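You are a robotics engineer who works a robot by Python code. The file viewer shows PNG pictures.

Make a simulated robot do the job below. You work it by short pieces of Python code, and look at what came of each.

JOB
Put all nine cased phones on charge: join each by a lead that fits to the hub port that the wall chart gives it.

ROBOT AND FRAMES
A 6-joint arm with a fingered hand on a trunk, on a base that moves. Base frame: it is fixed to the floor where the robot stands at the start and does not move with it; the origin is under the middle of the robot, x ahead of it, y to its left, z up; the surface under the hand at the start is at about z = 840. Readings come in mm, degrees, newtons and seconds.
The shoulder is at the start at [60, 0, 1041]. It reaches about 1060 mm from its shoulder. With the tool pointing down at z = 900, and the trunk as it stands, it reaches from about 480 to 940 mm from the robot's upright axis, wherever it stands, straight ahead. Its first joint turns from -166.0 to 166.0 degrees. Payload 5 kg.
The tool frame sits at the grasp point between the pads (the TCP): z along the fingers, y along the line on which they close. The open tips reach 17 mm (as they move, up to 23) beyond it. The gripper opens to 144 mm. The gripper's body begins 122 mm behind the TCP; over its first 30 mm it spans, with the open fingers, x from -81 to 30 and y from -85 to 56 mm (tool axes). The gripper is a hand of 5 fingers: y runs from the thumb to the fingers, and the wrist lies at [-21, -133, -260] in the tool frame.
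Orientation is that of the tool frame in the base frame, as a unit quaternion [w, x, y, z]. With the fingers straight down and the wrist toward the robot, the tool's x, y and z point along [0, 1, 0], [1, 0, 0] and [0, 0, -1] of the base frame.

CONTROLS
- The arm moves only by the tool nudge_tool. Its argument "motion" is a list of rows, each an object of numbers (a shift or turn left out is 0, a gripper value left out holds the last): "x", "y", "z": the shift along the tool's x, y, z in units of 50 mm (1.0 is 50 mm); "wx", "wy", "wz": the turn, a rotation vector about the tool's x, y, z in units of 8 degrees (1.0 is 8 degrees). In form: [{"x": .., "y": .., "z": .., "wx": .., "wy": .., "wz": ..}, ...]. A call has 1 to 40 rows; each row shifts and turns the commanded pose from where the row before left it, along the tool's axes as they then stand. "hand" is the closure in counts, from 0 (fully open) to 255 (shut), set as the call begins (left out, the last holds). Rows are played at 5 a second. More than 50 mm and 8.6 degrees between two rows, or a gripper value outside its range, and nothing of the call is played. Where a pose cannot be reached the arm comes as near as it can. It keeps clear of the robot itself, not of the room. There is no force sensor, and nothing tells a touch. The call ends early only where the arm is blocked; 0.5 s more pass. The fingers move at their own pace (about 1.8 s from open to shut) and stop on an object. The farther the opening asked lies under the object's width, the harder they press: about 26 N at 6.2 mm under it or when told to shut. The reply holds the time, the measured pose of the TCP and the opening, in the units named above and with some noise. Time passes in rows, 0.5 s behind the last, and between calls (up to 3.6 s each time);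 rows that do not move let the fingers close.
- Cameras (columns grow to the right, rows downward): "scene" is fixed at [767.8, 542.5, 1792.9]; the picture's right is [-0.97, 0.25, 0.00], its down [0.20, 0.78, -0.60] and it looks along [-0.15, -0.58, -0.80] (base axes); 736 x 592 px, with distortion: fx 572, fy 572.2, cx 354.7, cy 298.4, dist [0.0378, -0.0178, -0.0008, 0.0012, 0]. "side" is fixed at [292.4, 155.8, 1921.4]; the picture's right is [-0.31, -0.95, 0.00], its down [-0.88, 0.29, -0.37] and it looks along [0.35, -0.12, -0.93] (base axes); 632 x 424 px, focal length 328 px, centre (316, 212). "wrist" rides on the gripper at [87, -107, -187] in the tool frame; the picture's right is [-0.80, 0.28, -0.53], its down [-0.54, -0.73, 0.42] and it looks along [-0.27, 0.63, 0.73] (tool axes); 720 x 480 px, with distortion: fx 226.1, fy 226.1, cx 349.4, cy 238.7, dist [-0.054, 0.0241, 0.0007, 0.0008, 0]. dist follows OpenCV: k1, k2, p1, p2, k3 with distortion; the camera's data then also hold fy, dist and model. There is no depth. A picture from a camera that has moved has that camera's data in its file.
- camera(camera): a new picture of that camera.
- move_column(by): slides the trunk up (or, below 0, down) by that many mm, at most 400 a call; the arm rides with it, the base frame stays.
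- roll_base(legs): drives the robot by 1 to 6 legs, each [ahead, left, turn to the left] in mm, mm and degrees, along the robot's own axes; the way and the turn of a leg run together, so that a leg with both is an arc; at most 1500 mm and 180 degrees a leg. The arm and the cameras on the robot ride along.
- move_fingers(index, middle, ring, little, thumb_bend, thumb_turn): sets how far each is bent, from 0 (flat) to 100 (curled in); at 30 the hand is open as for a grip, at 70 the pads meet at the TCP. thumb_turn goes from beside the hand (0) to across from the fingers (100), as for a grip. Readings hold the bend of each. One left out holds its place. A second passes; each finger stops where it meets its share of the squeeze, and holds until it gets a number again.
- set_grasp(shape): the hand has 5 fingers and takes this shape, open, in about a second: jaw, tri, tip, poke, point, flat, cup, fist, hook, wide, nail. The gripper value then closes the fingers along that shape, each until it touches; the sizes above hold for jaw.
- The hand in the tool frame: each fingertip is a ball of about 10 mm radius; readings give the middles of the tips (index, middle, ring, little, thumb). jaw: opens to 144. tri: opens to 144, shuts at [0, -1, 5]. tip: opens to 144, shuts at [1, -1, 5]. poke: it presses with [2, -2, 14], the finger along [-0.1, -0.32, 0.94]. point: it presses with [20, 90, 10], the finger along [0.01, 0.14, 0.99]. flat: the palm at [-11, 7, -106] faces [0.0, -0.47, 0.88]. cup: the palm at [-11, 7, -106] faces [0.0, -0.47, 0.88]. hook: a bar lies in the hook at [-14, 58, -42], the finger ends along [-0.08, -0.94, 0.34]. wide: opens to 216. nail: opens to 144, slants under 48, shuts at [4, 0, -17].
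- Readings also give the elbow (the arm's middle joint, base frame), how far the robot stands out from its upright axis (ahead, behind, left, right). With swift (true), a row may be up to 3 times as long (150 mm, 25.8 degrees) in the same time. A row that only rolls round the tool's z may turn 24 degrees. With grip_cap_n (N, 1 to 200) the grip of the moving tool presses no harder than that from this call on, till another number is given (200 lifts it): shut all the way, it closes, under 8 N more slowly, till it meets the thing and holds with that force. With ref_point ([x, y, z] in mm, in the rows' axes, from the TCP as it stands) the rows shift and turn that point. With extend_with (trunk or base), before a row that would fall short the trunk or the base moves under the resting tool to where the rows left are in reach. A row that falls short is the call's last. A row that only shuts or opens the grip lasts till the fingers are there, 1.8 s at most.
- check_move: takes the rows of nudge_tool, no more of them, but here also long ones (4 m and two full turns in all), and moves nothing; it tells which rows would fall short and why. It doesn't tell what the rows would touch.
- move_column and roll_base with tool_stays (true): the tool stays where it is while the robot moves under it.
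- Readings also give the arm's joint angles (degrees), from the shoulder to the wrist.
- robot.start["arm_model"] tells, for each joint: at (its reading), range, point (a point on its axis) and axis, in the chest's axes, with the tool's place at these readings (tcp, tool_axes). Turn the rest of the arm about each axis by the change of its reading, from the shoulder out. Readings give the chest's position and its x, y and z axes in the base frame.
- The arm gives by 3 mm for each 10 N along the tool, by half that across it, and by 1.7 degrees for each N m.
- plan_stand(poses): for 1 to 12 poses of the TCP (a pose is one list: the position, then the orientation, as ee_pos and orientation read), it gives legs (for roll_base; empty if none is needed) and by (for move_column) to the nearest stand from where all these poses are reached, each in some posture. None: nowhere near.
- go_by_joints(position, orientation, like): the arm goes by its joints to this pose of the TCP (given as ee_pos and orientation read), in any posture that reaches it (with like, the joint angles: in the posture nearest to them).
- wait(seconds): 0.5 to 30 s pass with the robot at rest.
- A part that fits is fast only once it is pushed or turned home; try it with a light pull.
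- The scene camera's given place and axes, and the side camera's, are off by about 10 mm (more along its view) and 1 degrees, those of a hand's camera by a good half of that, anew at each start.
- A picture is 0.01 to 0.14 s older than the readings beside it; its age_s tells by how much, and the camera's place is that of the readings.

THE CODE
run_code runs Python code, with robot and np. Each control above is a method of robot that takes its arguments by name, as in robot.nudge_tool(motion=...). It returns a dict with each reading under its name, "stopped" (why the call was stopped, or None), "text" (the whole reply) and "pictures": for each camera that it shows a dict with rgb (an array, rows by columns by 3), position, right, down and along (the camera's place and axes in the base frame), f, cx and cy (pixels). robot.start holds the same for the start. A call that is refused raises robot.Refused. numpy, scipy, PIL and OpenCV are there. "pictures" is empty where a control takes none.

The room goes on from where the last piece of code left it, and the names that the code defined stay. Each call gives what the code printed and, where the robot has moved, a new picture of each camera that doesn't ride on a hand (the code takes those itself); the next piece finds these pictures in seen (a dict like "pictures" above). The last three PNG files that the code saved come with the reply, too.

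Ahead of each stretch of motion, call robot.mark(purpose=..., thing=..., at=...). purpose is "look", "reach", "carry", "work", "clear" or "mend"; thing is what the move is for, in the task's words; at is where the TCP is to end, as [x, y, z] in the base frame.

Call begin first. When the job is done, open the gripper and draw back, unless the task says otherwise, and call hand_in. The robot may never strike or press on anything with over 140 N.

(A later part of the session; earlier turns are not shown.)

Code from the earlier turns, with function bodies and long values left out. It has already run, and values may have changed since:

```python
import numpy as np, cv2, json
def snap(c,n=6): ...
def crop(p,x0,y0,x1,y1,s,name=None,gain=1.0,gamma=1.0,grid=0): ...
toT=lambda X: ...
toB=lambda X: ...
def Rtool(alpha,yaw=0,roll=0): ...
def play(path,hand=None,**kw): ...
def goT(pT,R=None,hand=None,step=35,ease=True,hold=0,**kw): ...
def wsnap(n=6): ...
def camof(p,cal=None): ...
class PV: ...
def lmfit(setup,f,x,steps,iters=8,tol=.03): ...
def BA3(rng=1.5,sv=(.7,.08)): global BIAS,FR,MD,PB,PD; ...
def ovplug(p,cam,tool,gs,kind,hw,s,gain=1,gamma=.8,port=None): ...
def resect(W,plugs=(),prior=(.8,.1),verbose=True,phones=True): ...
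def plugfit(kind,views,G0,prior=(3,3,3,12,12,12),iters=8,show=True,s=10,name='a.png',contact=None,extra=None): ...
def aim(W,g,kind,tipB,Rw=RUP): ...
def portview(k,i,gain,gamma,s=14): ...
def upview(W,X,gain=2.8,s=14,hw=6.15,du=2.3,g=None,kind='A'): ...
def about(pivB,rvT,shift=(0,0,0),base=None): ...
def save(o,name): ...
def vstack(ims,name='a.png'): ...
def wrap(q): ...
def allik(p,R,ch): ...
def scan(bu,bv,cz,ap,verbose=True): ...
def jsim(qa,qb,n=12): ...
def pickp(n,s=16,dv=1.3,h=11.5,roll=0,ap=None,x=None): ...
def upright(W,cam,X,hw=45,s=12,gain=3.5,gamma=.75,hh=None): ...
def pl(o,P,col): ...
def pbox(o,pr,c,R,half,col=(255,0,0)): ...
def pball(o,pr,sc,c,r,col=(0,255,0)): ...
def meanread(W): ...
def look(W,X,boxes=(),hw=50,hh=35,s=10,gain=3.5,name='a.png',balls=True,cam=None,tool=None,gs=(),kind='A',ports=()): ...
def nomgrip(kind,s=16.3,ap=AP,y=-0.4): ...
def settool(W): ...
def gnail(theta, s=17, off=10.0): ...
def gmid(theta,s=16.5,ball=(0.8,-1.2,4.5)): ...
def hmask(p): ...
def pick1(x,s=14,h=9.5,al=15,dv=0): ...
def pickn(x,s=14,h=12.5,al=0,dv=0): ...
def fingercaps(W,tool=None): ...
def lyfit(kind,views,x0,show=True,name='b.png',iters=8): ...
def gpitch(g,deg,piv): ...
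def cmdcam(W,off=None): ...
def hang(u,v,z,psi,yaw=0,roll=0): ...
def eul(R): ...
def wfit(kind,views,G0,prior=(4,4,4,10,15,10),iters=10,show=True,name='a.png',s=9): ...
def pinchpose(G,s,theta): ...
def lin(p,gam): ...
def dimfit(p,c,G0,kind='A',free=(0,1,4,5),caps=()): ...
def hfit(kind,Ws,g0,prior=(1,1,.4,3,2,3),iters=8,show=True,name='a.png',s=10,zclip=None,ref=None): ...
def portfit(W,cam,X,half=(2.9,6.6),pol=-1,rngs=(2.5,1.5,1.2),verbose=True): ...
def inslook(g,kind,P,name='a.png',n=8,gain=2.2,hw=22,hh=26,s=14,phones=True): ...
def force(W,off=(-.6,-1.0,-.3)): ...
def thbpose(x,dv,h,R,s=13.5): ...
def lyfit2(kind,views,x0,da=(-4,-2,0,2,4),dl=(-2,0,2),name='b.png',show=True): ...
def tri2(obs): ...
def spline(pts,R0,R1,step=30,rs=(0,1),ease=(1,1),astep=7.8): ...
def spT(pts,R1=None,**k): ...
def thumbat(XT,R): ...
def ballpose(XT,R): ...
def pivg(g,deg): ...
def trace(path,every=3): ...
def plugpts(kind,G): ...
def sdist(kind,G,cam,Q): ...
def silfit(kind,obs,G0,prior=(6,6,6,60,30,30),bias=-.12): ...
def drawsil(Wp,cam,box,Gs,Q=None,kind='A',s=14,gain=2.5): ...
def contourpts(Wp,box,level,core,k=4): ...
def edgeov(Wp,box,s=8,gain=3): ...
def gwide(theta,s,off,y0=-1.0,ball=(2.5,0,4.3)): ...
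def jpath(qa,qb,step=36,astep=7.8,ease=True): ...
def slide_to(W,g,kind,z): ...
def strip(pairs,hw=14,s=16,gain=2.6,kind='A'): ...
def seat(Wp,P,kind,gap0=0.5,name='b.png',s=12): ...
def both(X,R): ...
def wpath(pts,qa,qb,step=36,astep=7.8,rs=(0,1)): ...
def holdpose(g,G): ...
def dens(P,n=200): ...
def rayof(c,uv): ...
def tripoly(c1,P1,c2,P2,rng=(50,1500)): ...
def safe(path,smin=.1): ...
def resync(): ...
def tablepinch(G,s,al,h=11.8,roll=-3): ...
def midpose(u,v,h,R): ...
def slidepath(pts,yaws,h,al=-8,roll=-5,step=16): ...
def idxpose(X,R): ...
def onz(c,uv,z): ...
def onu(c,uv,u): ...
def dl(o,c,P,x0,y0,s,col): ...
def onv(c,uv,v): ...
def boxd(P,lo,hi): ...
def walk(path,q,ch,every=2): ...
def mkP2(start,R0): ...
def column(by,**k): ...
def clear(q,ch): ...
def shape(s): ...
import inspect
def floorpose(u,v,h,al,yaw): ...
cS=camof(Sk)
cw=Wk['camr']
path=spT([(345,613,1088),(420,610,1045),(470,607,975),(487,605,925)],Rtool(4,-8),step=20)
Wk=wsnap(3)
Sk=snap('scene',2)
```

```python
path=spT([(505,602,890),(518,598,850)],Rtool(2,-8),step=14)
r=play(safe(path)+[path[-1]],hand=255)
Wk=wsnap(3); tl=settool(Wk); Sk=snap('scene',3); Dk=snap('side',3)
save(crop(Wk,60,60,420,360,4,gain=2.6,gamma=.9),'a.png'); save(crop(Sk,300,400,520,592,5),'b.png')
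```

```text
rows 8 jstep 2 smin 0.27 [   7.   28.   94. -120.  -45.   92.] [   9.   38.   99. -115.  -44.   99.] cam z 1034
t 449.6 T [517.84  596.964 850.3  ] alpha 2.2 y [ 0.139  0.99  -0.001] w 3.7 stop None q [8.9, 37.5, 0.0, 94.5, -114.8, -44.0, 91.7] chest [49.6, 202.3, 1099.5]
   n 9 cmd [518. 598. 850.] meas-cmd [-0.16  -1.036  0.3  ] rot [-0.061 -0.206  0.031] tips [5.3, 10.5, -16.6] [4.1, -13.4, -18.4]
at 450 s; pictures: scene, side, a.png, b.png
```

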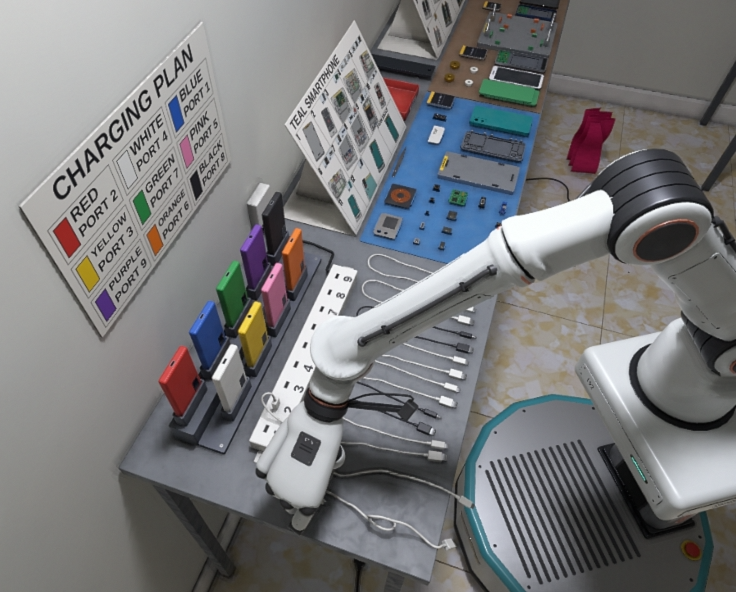

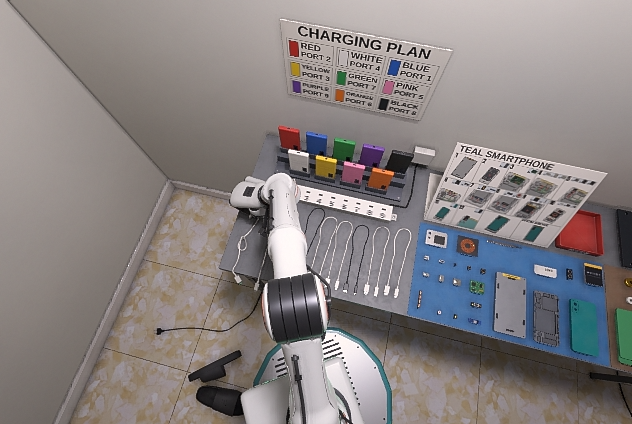

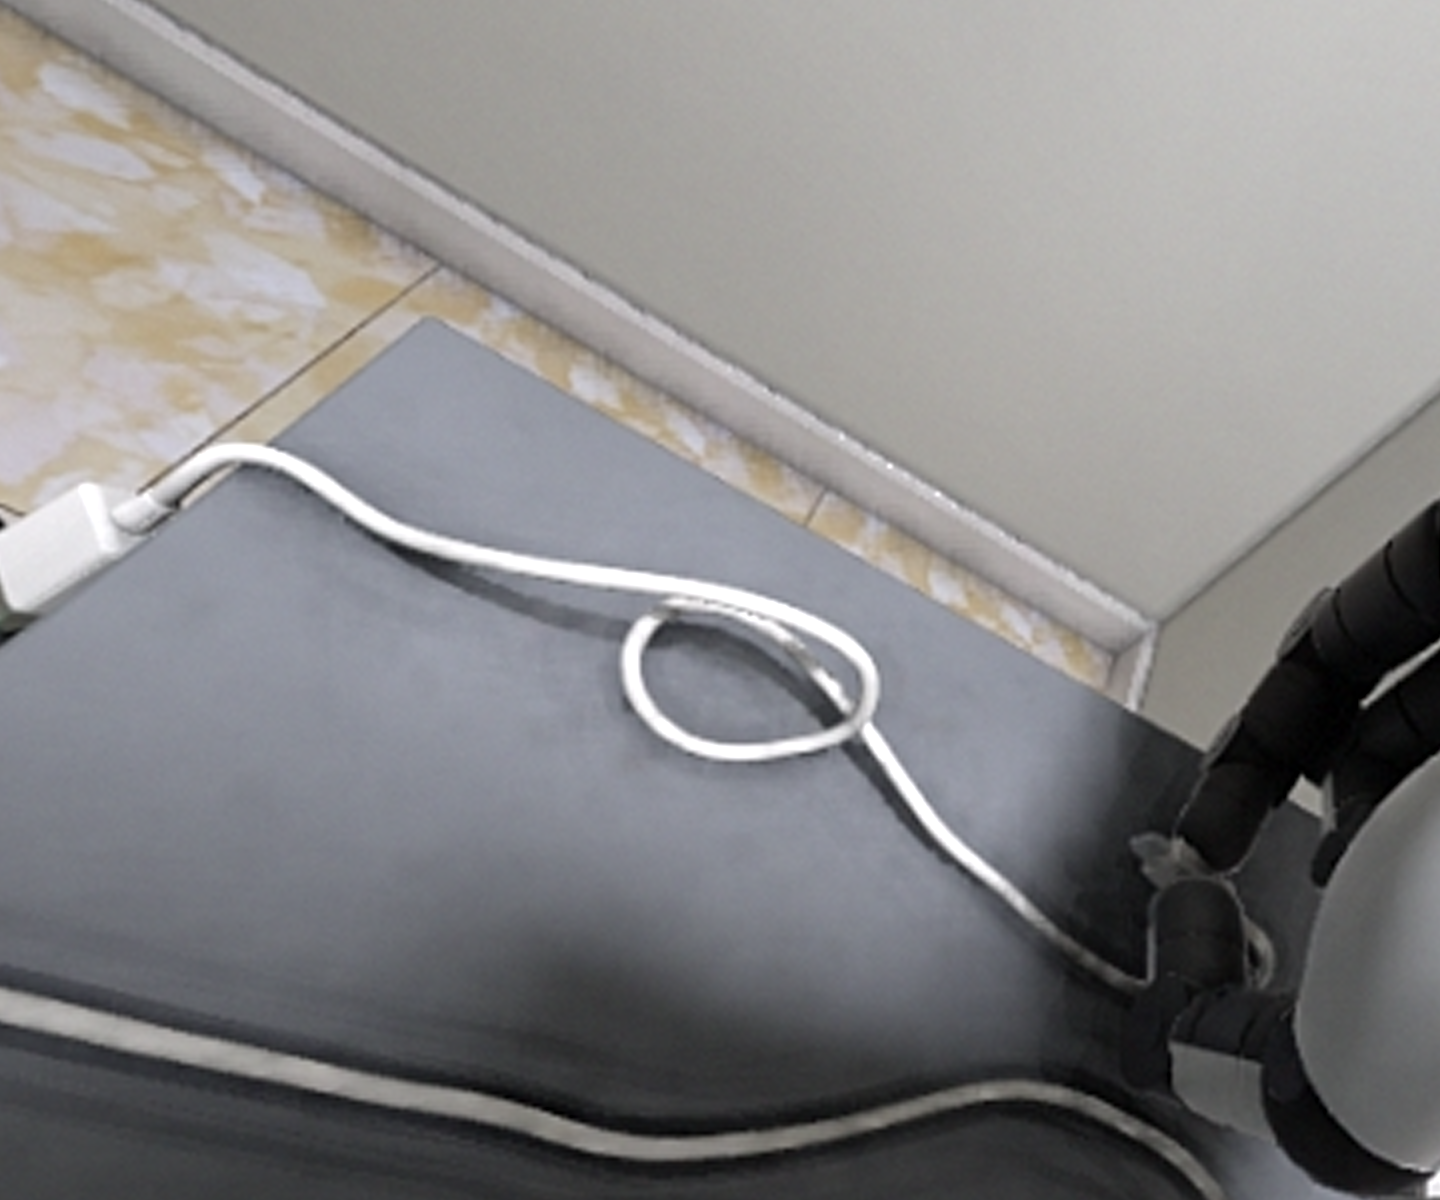

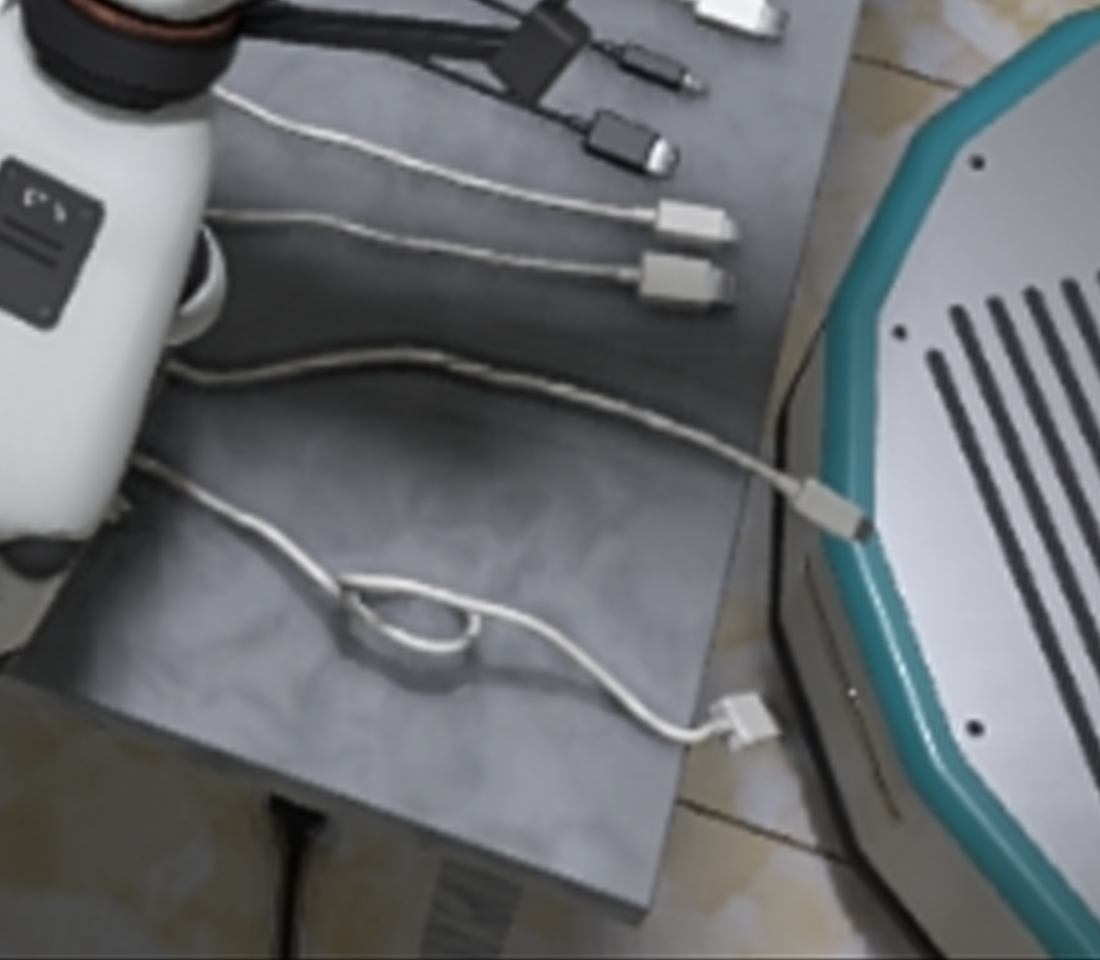

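```python
cS=camof(Sk); cw=Wk['camr']
X,e=tri2([(cw,(70,196)),(cS,(450,544))]); print(X,e)
GA=wfit('A',[(Wk,cw),(Sk,cS)],hang(X[0],X[1],X[2],45,45,0),prior=(6,6,6,30,30,30),iters=14)
```

```text
[288.102 581.172 813.057] [array([0.8, 0.1]), array([ 0.2, -0.1])]
wfit A c [288.405 581.117 814.75 ] psi,yaw,roll [55.052 38.626  2.655] cost 2.75 sd [0.068 0.047 0.049 0.209 0.114 0.146]
at 450 s; pictures: a.png
```

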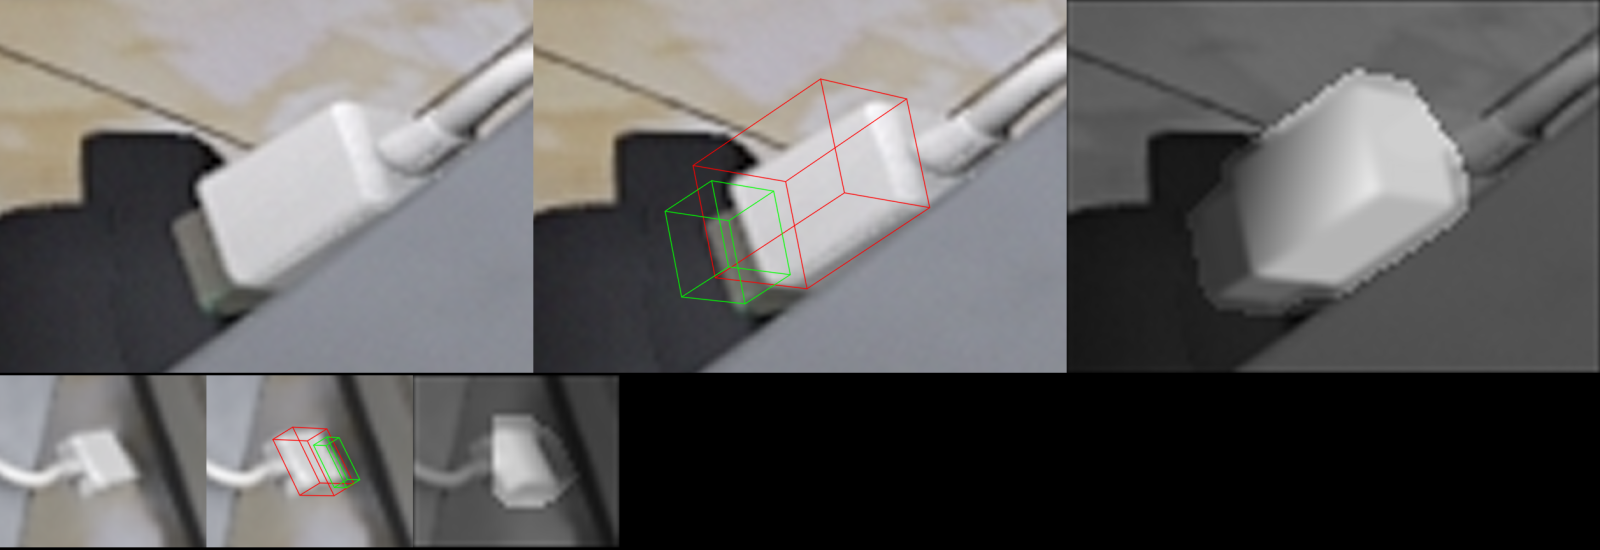

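```python
r=goT([548,594,848],step=8,hand=255,hold=1)
Wk=wsnap(3); tl=settool(Wk); Sk=snap('scene',3)
save(crop(Wk,30,60,390,360,4,gain=2.6,gamma=.9),'a.png'); save(crop(Sk,300,440,520,592,5),'b.png')
```

```text
t 450.9 T [547.525 593.415 848.2  ] alpha 2.2 y [ 0.139  0.99  -0.001] w 3.7 stop None q [10.5, 41.0, 0.0, 88.5, -116.6, -46.9, 94.5] chest [49.7, 202.2, 1099.5]
   n 6 cmd [548. 594. 848.] meas-cmd [-0.475 -0.585  0.2  ] rot [-0.061 -0.206  0.031] tips [5.3, 10.5, -16.6] [4.1, -13.4, -18.4]
at 451 s; pictures: scene, side, a.png, b.png
```

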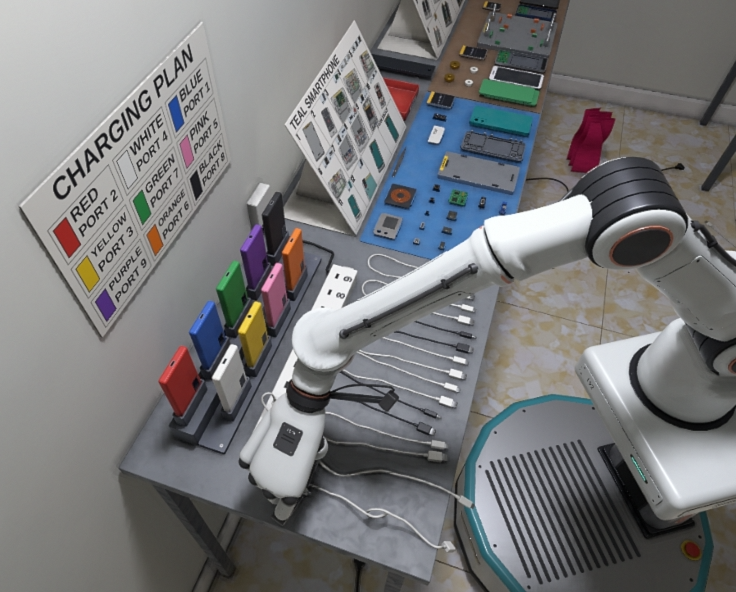

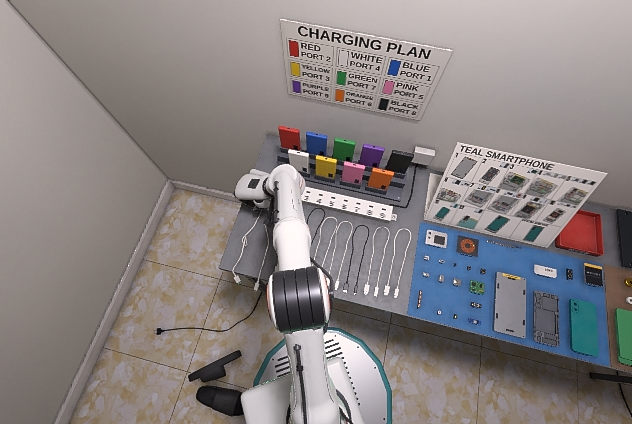

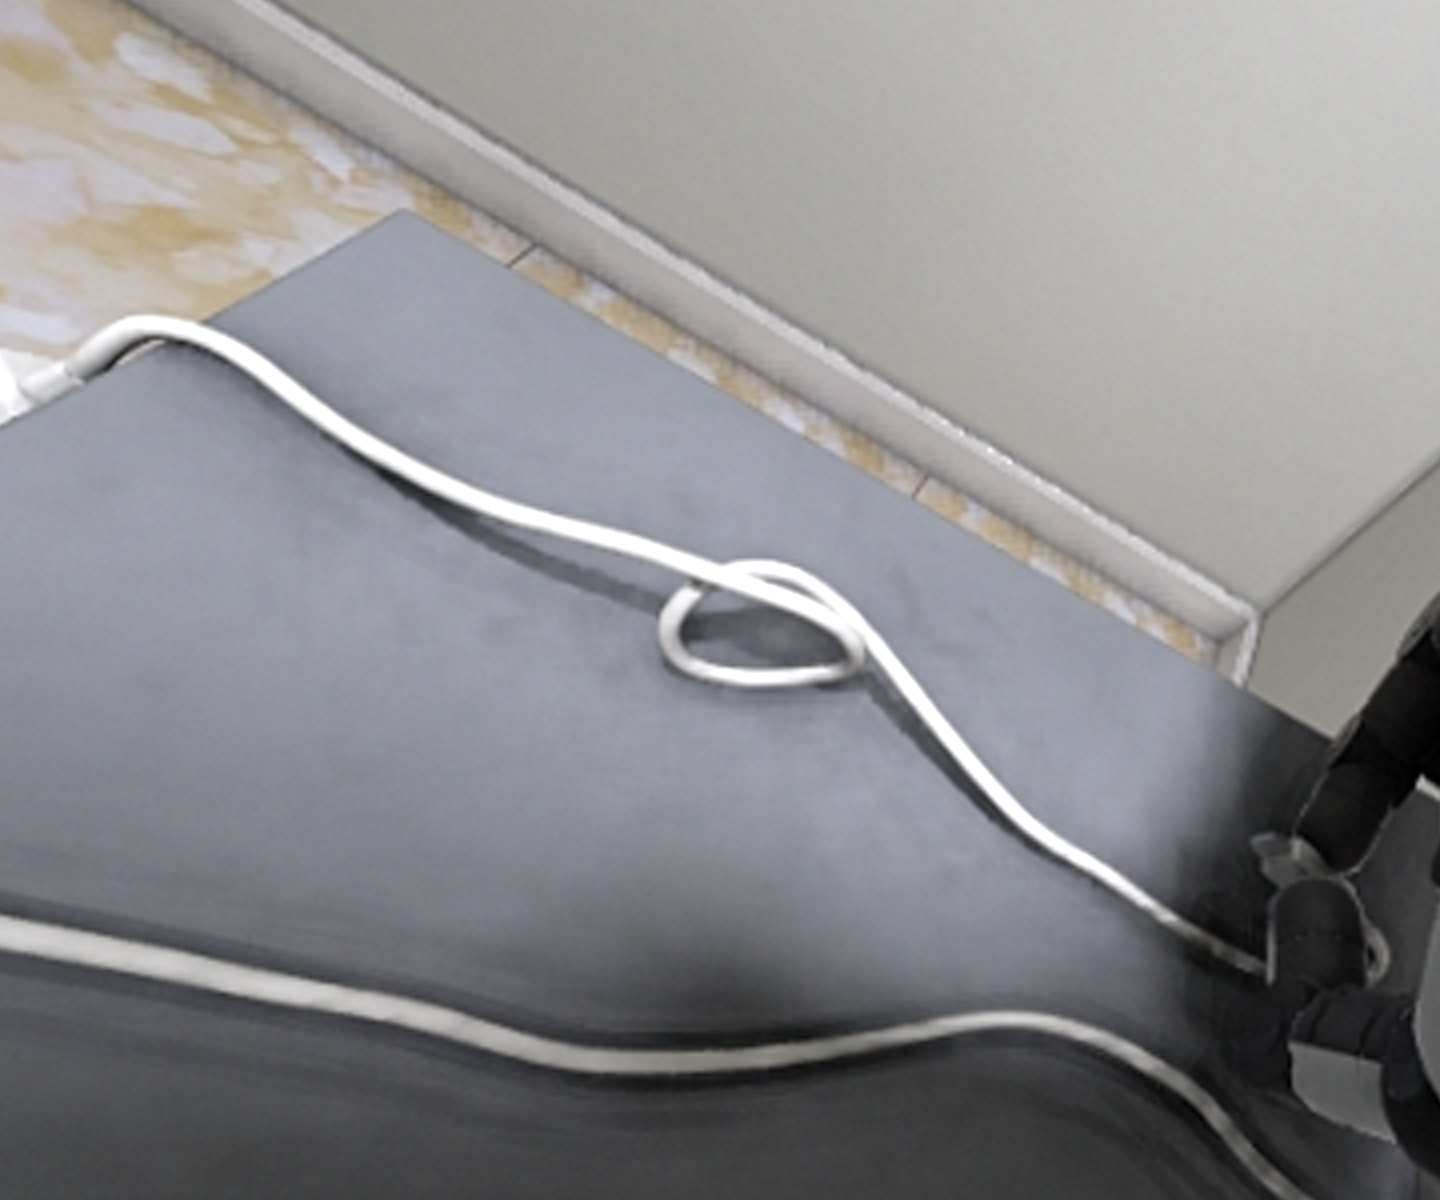

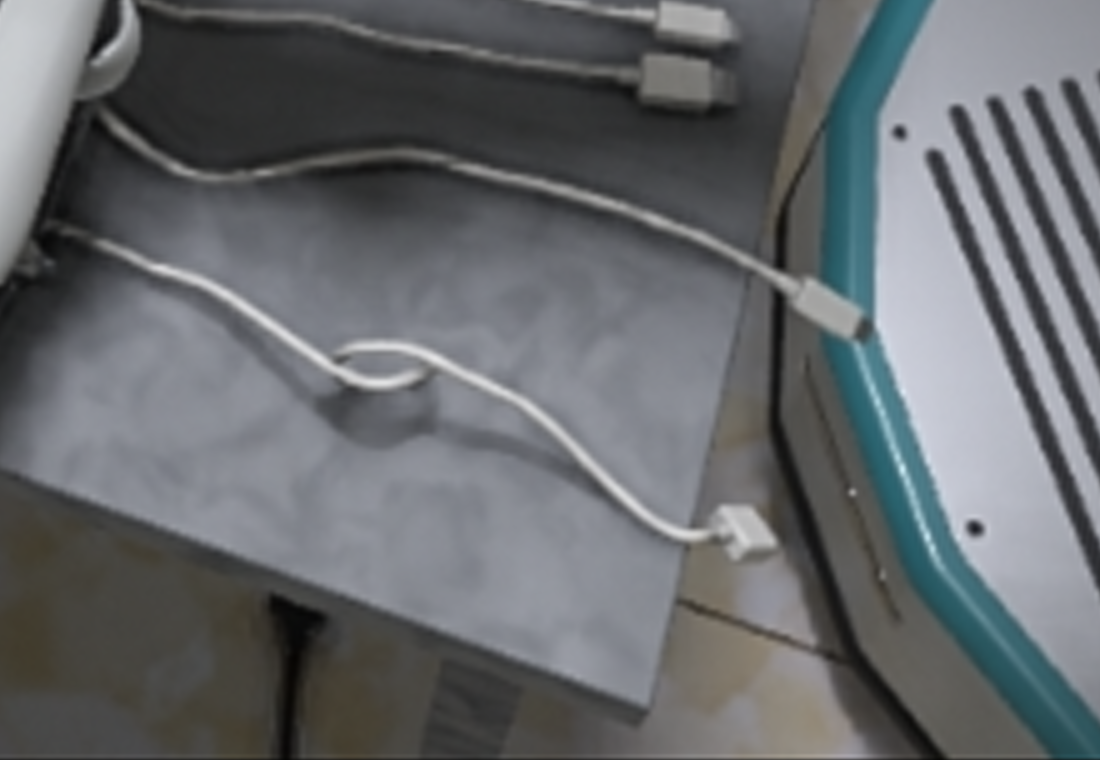

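```python
Sk=snap('scene',8); Dk=snap('side',8); Wk=wsnap(6); settool(Wk)
cS=camof(Sk); cD=camof(Dk); cw=Wk['camr']
vstack([np.hstack([crop(Wk,0,125,70,195,9,gain=2.2),crop(Sk,432,528,467,563,18),crop(Dk,226,266,249,289,27)[:630,:621].copy() if False else crop(Dk,226,266,247,287,30)])])
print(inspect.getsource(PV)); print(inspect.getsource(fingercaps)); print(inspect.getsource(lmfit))
```

```text
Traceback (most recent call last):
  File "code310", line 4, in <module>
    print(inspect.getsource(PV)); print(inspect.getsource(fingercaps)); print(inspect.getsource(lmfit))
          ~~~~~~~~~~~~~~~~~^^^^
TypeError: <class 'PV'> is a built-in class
at 451 s; pictures: a.png
```

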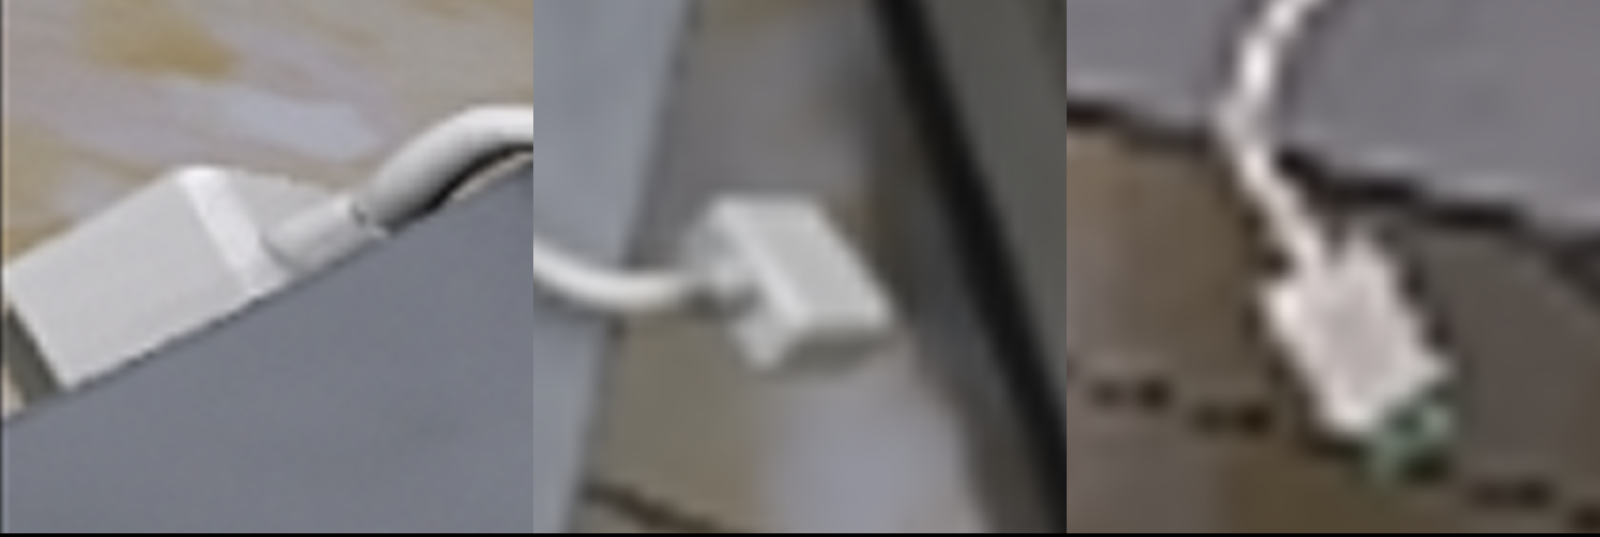

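```python
print(toT(cS.pos),toT(cD.pos),toT(cw.pos))
for roll in (20,45,70):
    g=wfit('A',[(Sk,cS),(Dk,cD)],hang(288,581,815,50,45,roll),prior=(6,6,6,30,30,30),iters=14,show=(roll==45))
```

```text
[ 365.223  866.334 1795.897] [ 164.8    284.868 1922.037] [ 433.795  495.405 1031.35 ]
wfit A c [290.414 585.996 814.151] psi,yaw,roll [49.92  40.175 13.762] cost 3.24 sd [0.102 0.053 0.061 0.403 0.276 0.252]
wfit A c [288.825 582.824 821.108] psi,yaw,roll [56.41  44.203 59.232] cost 3.85 sd [0.184 0.097 0.103 0.527 0.409 0.354]
wfit A c [289.043 582.831 822.443] psi,yaw,roll [53.257 43.194 63.187] cost 3.42 sd [0.189 0.134 0.061 0.501 0.38  0.389]
at 451 s; pictures: a.png
```

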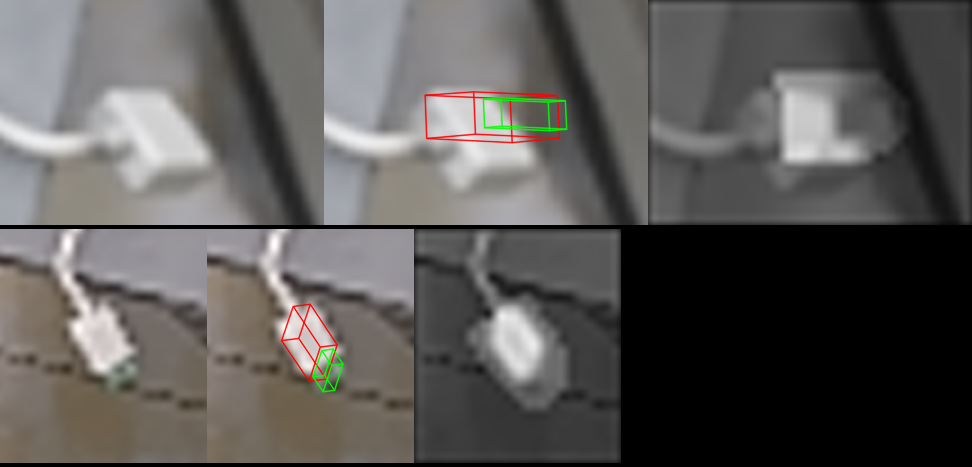

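```python
path=spT([(528,572,858),(508,535,862)],Rtool(2,-8),step=12)
r=play(safe(path)+[path[-1]],hand=255)
Sk=snap('scene',8); Dk=snap('side',8); Wk=wsnap(6); settool(Wk)
cS=camof(Sk); cD=camof(Dk); cw=Wk['camr']
save(crop(Wk,30,60,390,360,4,gain=2.6,gamma=.9),'a.png'); vstack([crop(Sk,300,440,520,592,5),np.hstack([crop(Sk,432,528,467,563,15),crop(Dk,226,266,247,287,25)])],'b.png')
```

```text
rows 8 jstep 2 smin 0.28 [  11.   33.   89. -116.  -47.   87.] [  15.   41.  101. -113.  -47.   94.] cam z 1034
t 453.1 T [508.345 534.854 861.4  ] alpha 1.9 y [ 0.139  0.99  -0.   ] w 3.7 stop None q [14.6, 32.3, 0.0, 101.3, -113.4, -47.1, 87.0] chest [49.3, 202.1, 1099.5]
   n 9 cmd [508. 535. 862.] meas-cmd [ 0.345 -0.146 -0.6  ] rot [0.001 0.042 0.031] tips [5.3, 10.5, -16.6] [4.1, -13.4, -18.4]
at 453 s; pictures: scene, side, a.png, b.png
```

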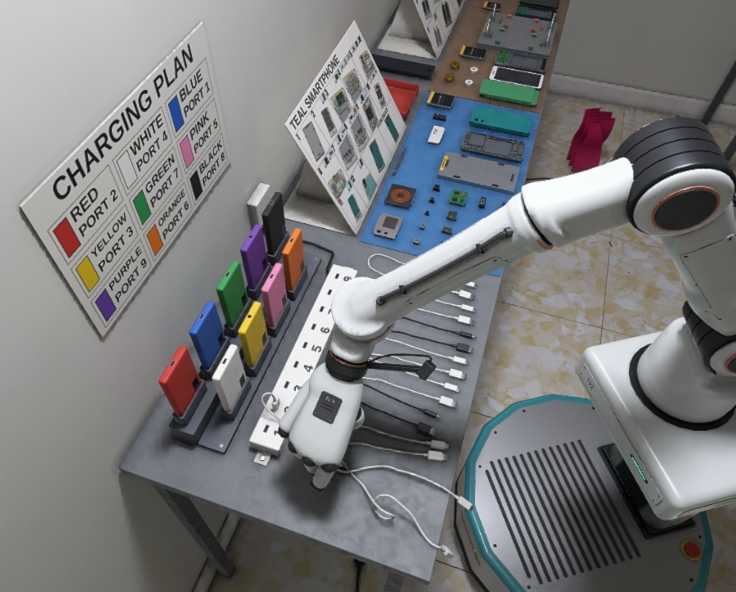

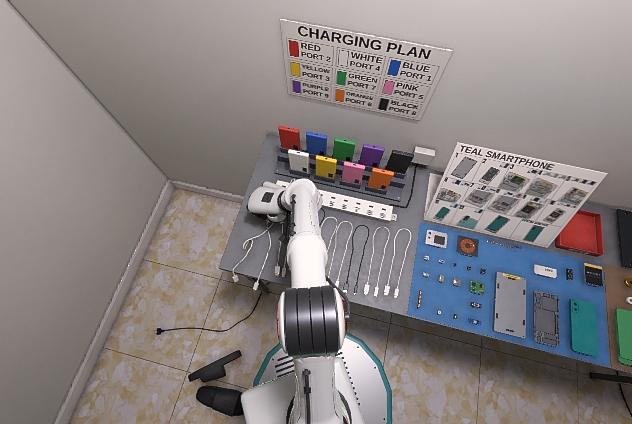

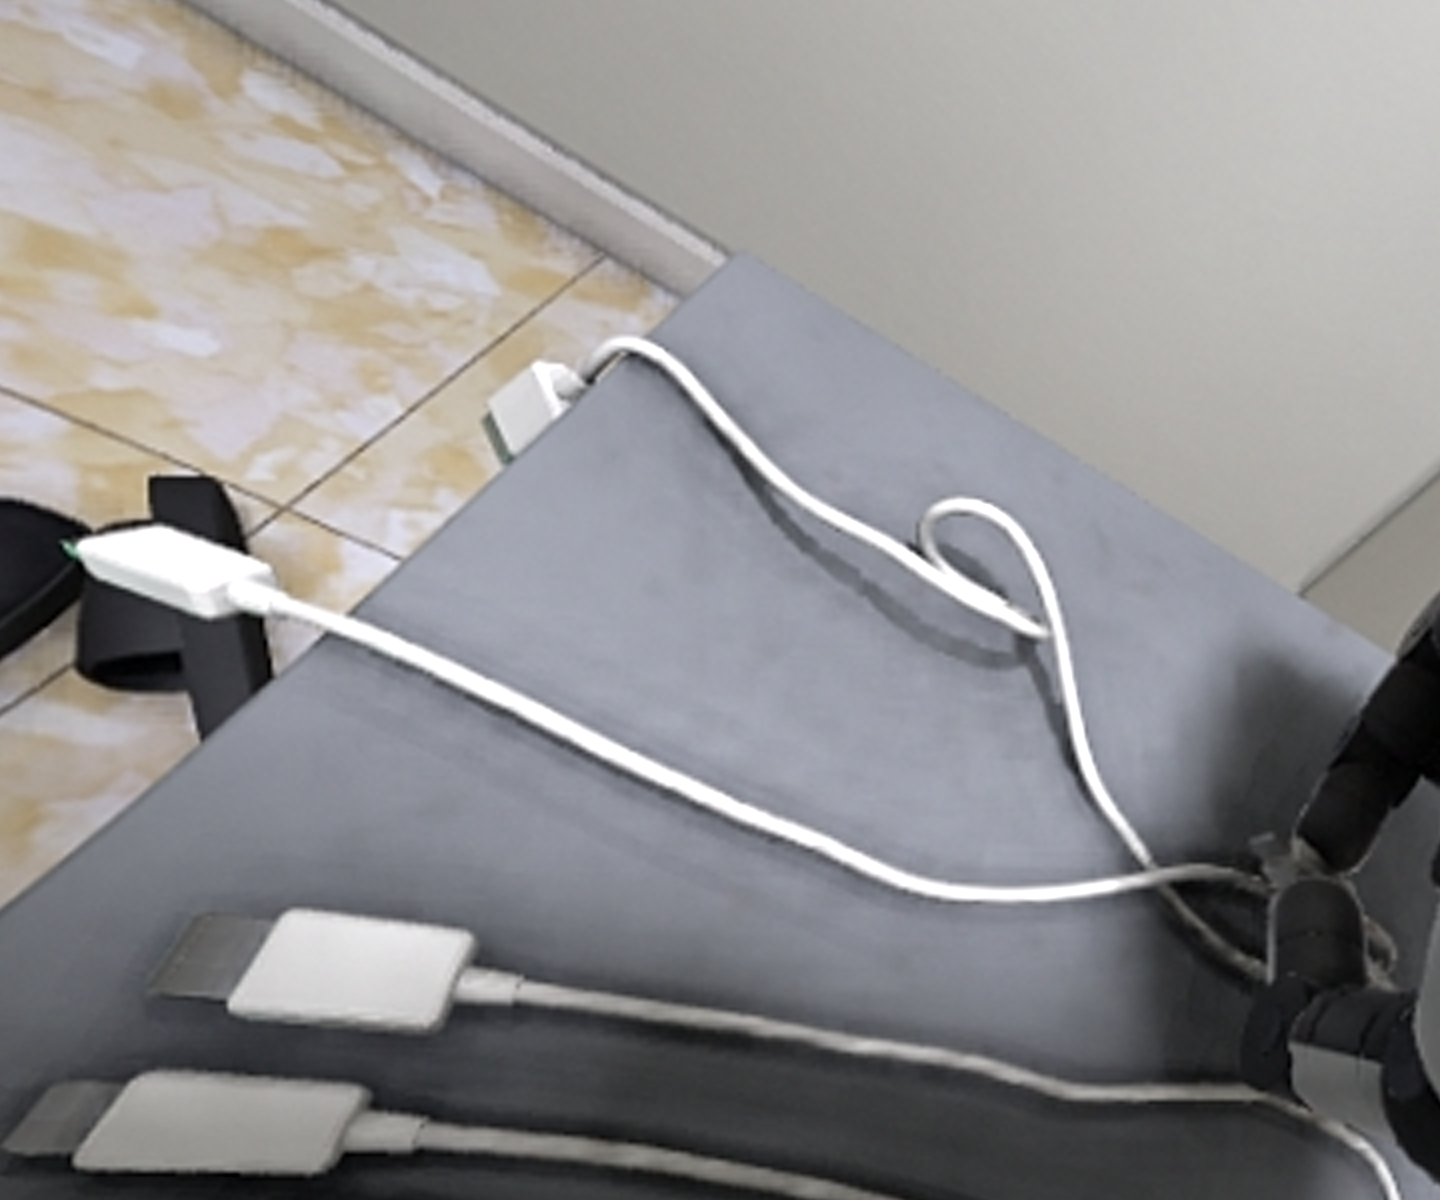

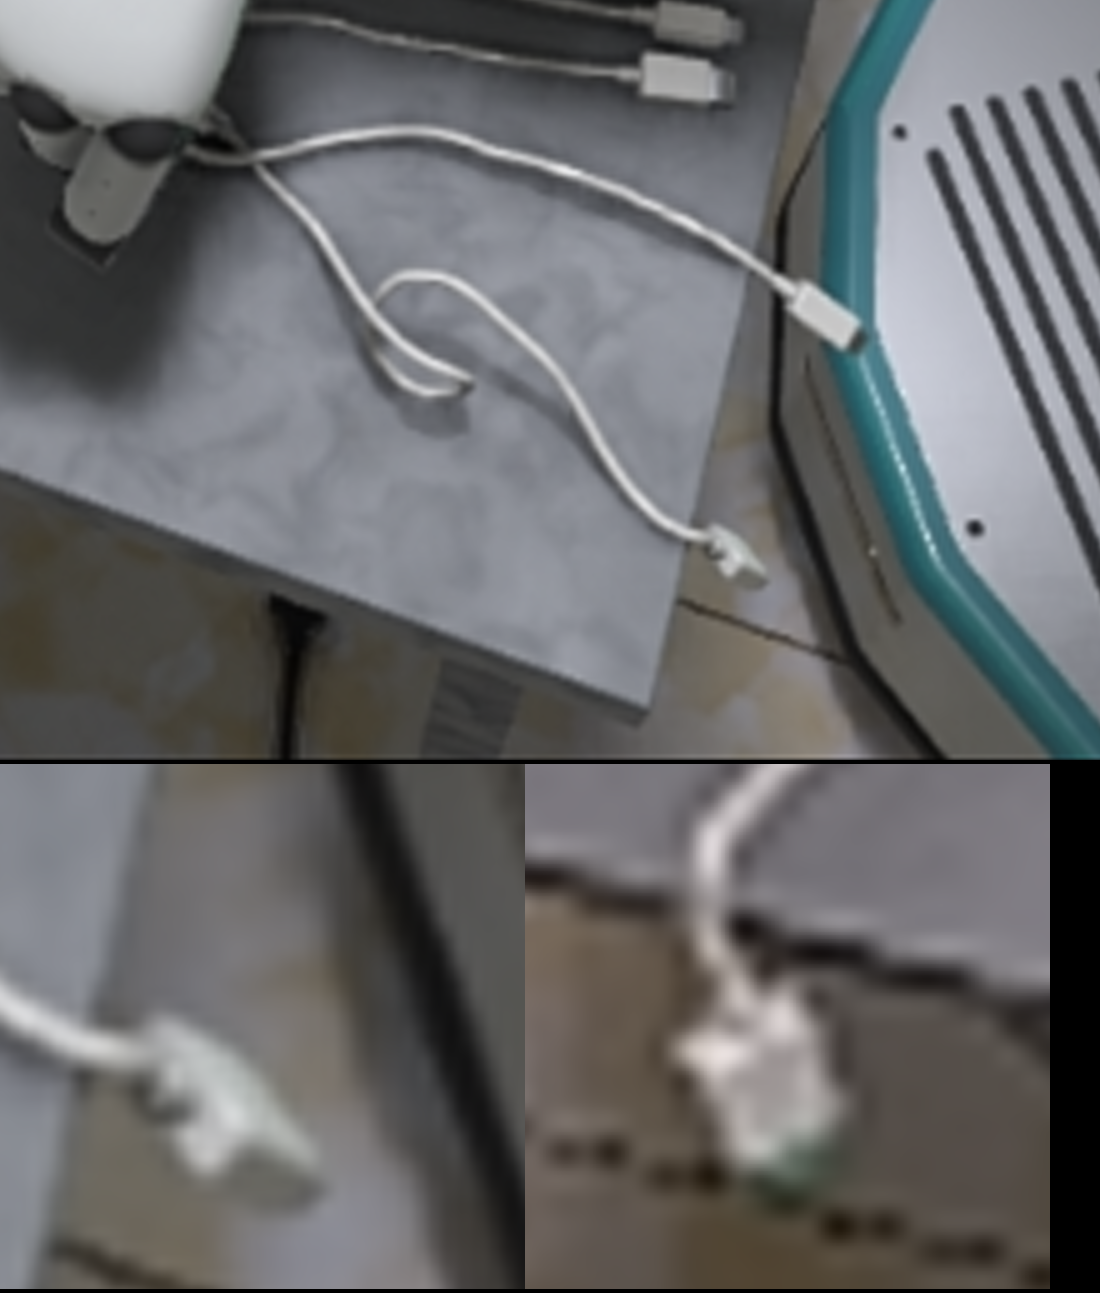

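```python
path=spT([(497,580,872),(465,600,945),(415,603,1010),(380,603,1040)],Rtool(4,-8),step=22)
r=play(safe(path)+[path[-1]]*2,hand=255)
Sk=snap('scene',4); Dk=snap('side',4); Wk=wsnap(3); settool(Wk)
cS=camof(Sk); cD=camof(Dk); cw=Wk['camr']
save(crop(Wk,60,120,420,420,4,gain=2.6,gamma=.9),'a.png'); vstack([crop(Sk,300,440,520,592,5),np.hstack([crop(Sk,432,528,467,563,15),crop(Dk,226,266,247,287,25)])],'b.png')
```

```text
rows 16 jstep 3 smin 0.27 [   1.    5.  100. -128.  -49.   88.] [  14.   33.  112. -113.  -44.  117.] cam z 1046
t 456.8 T [ 379.747  601.865 1041.9  ] alpha 3.9 y [ 0.139  0.99  -0.002] w 3.5 stop None q [0.7, 4.4, 0.0, 112.0, -128.1, -49.3, 117.4] chest [48.8, 202.6, 1099.5]
   n 18 cmd [ 380.  603. 1040.] meas-cmd [-0.253 -1.135  1.9  ] rot [-0.108  0.057 -0.013] tips [5.3, 10.5, -16.6] [3.5, -12.9, -18.0]
at 457 s; pictures: scene, side, a.png, b.png
```

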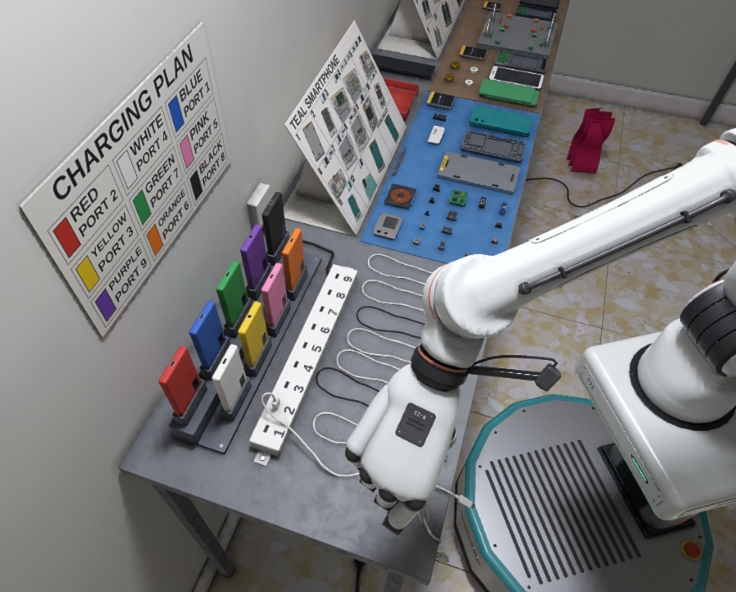

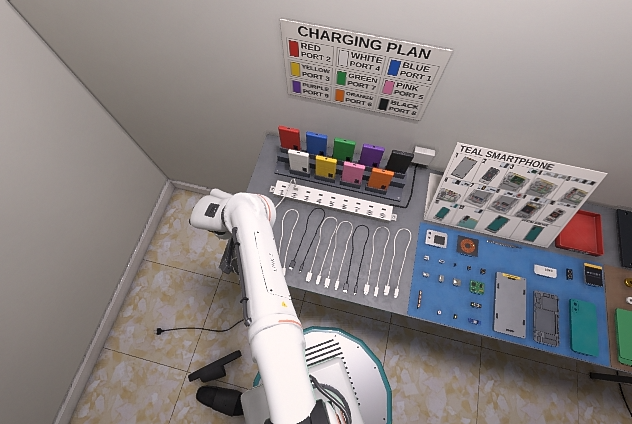

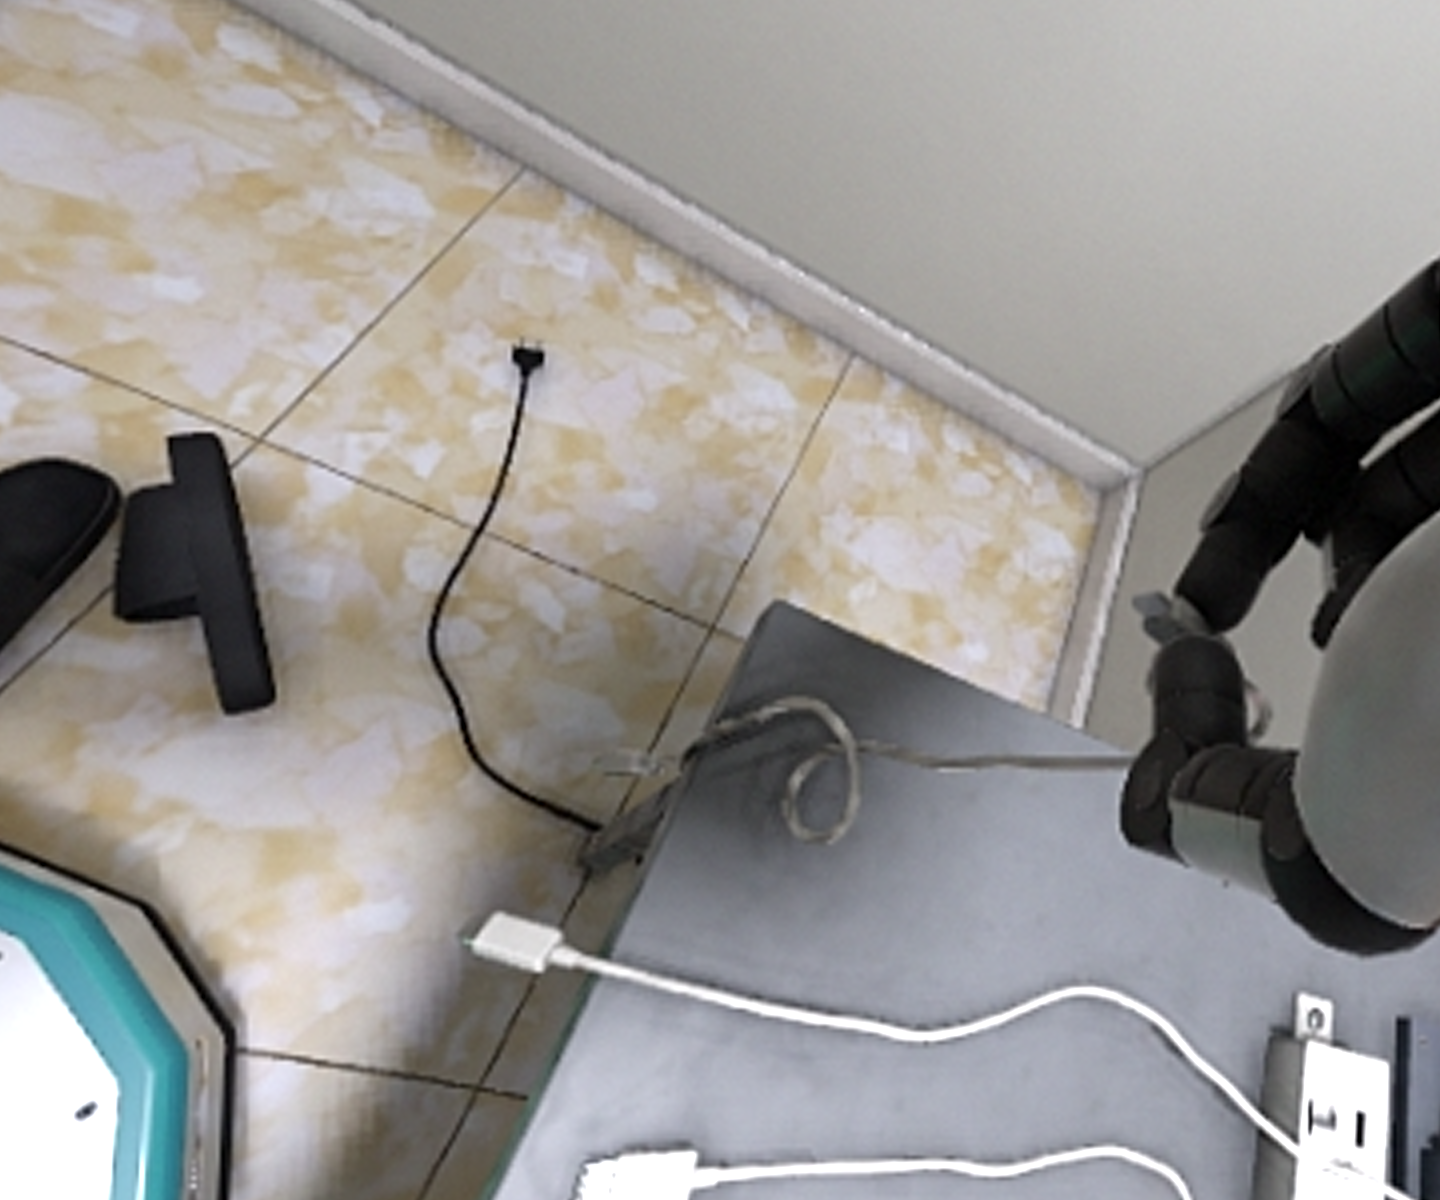

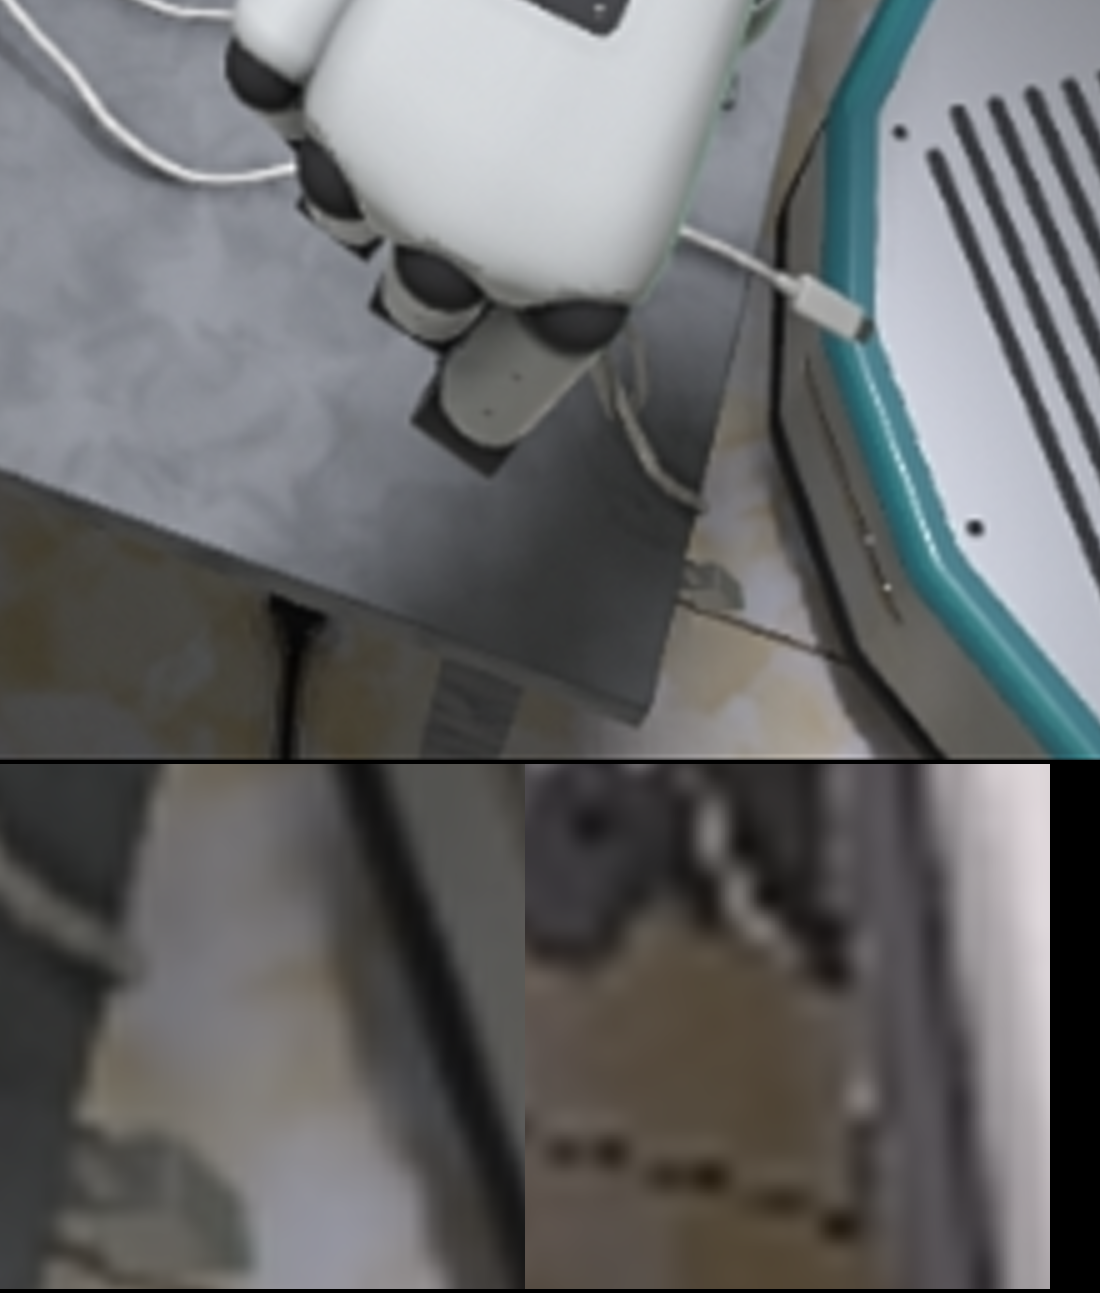

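```python
print(tri2([(cw,(60+632/4,120+765/4)),(cS,(300+715/5,440+590/5))]))
path=spT([(440,603,1005),(490,600,935),(508,597,848)],Rtool(2,-8),step=20)
r=play(safe(path)+[path[-1]]*2,hand=255)
Sk=snap('scene',6); Dk=snap('side',6); Wk=wsnap(3); settool(Wk)
cS=camof(Sk); cD=camof(Dk); cw=Wk['camr']
save(crop(Wk,30,60,390,360,4,gain=2.6,gamma=.9),'a.png'); vstack([crop(Sk,300,440,520,592,5),np.hstack([crop(Sk,428,535,463,570,15),crop(Dk,228,268,249,289,25)])],'b.png')
```

```text
(array([292.768, 588.383, 751.699]), [array([-1.4, -1.1]), array([-1.5, -1.2])])
   rows 16 jstep 3 smin 0.26 [   1.    6.   96. -128.  -50.   91.] [   9.   37.  111. -114.  -43.  116.] cam z 1032
t 460.5 T [506.832 597.229 848.8  ] alpha 2.2 y [ 0.134  0.991 -0.001] w 3.5 stop None q [8.6, 36.3, 0.0, 96.7, -113.9, -43.1, 90.1] chest [49.4, 202.3, 1099.5]
   n 18 cmd [508. 597. 848.] meas-cmd [-1.168  0.229  0.8  ] rot [-0.065 -0.205  0.285] tips [5.3, 10.5, -16.6] [2.9, -13.0, -17.7]
at 461 s; pictures: scene, side, a.png, b.png
```

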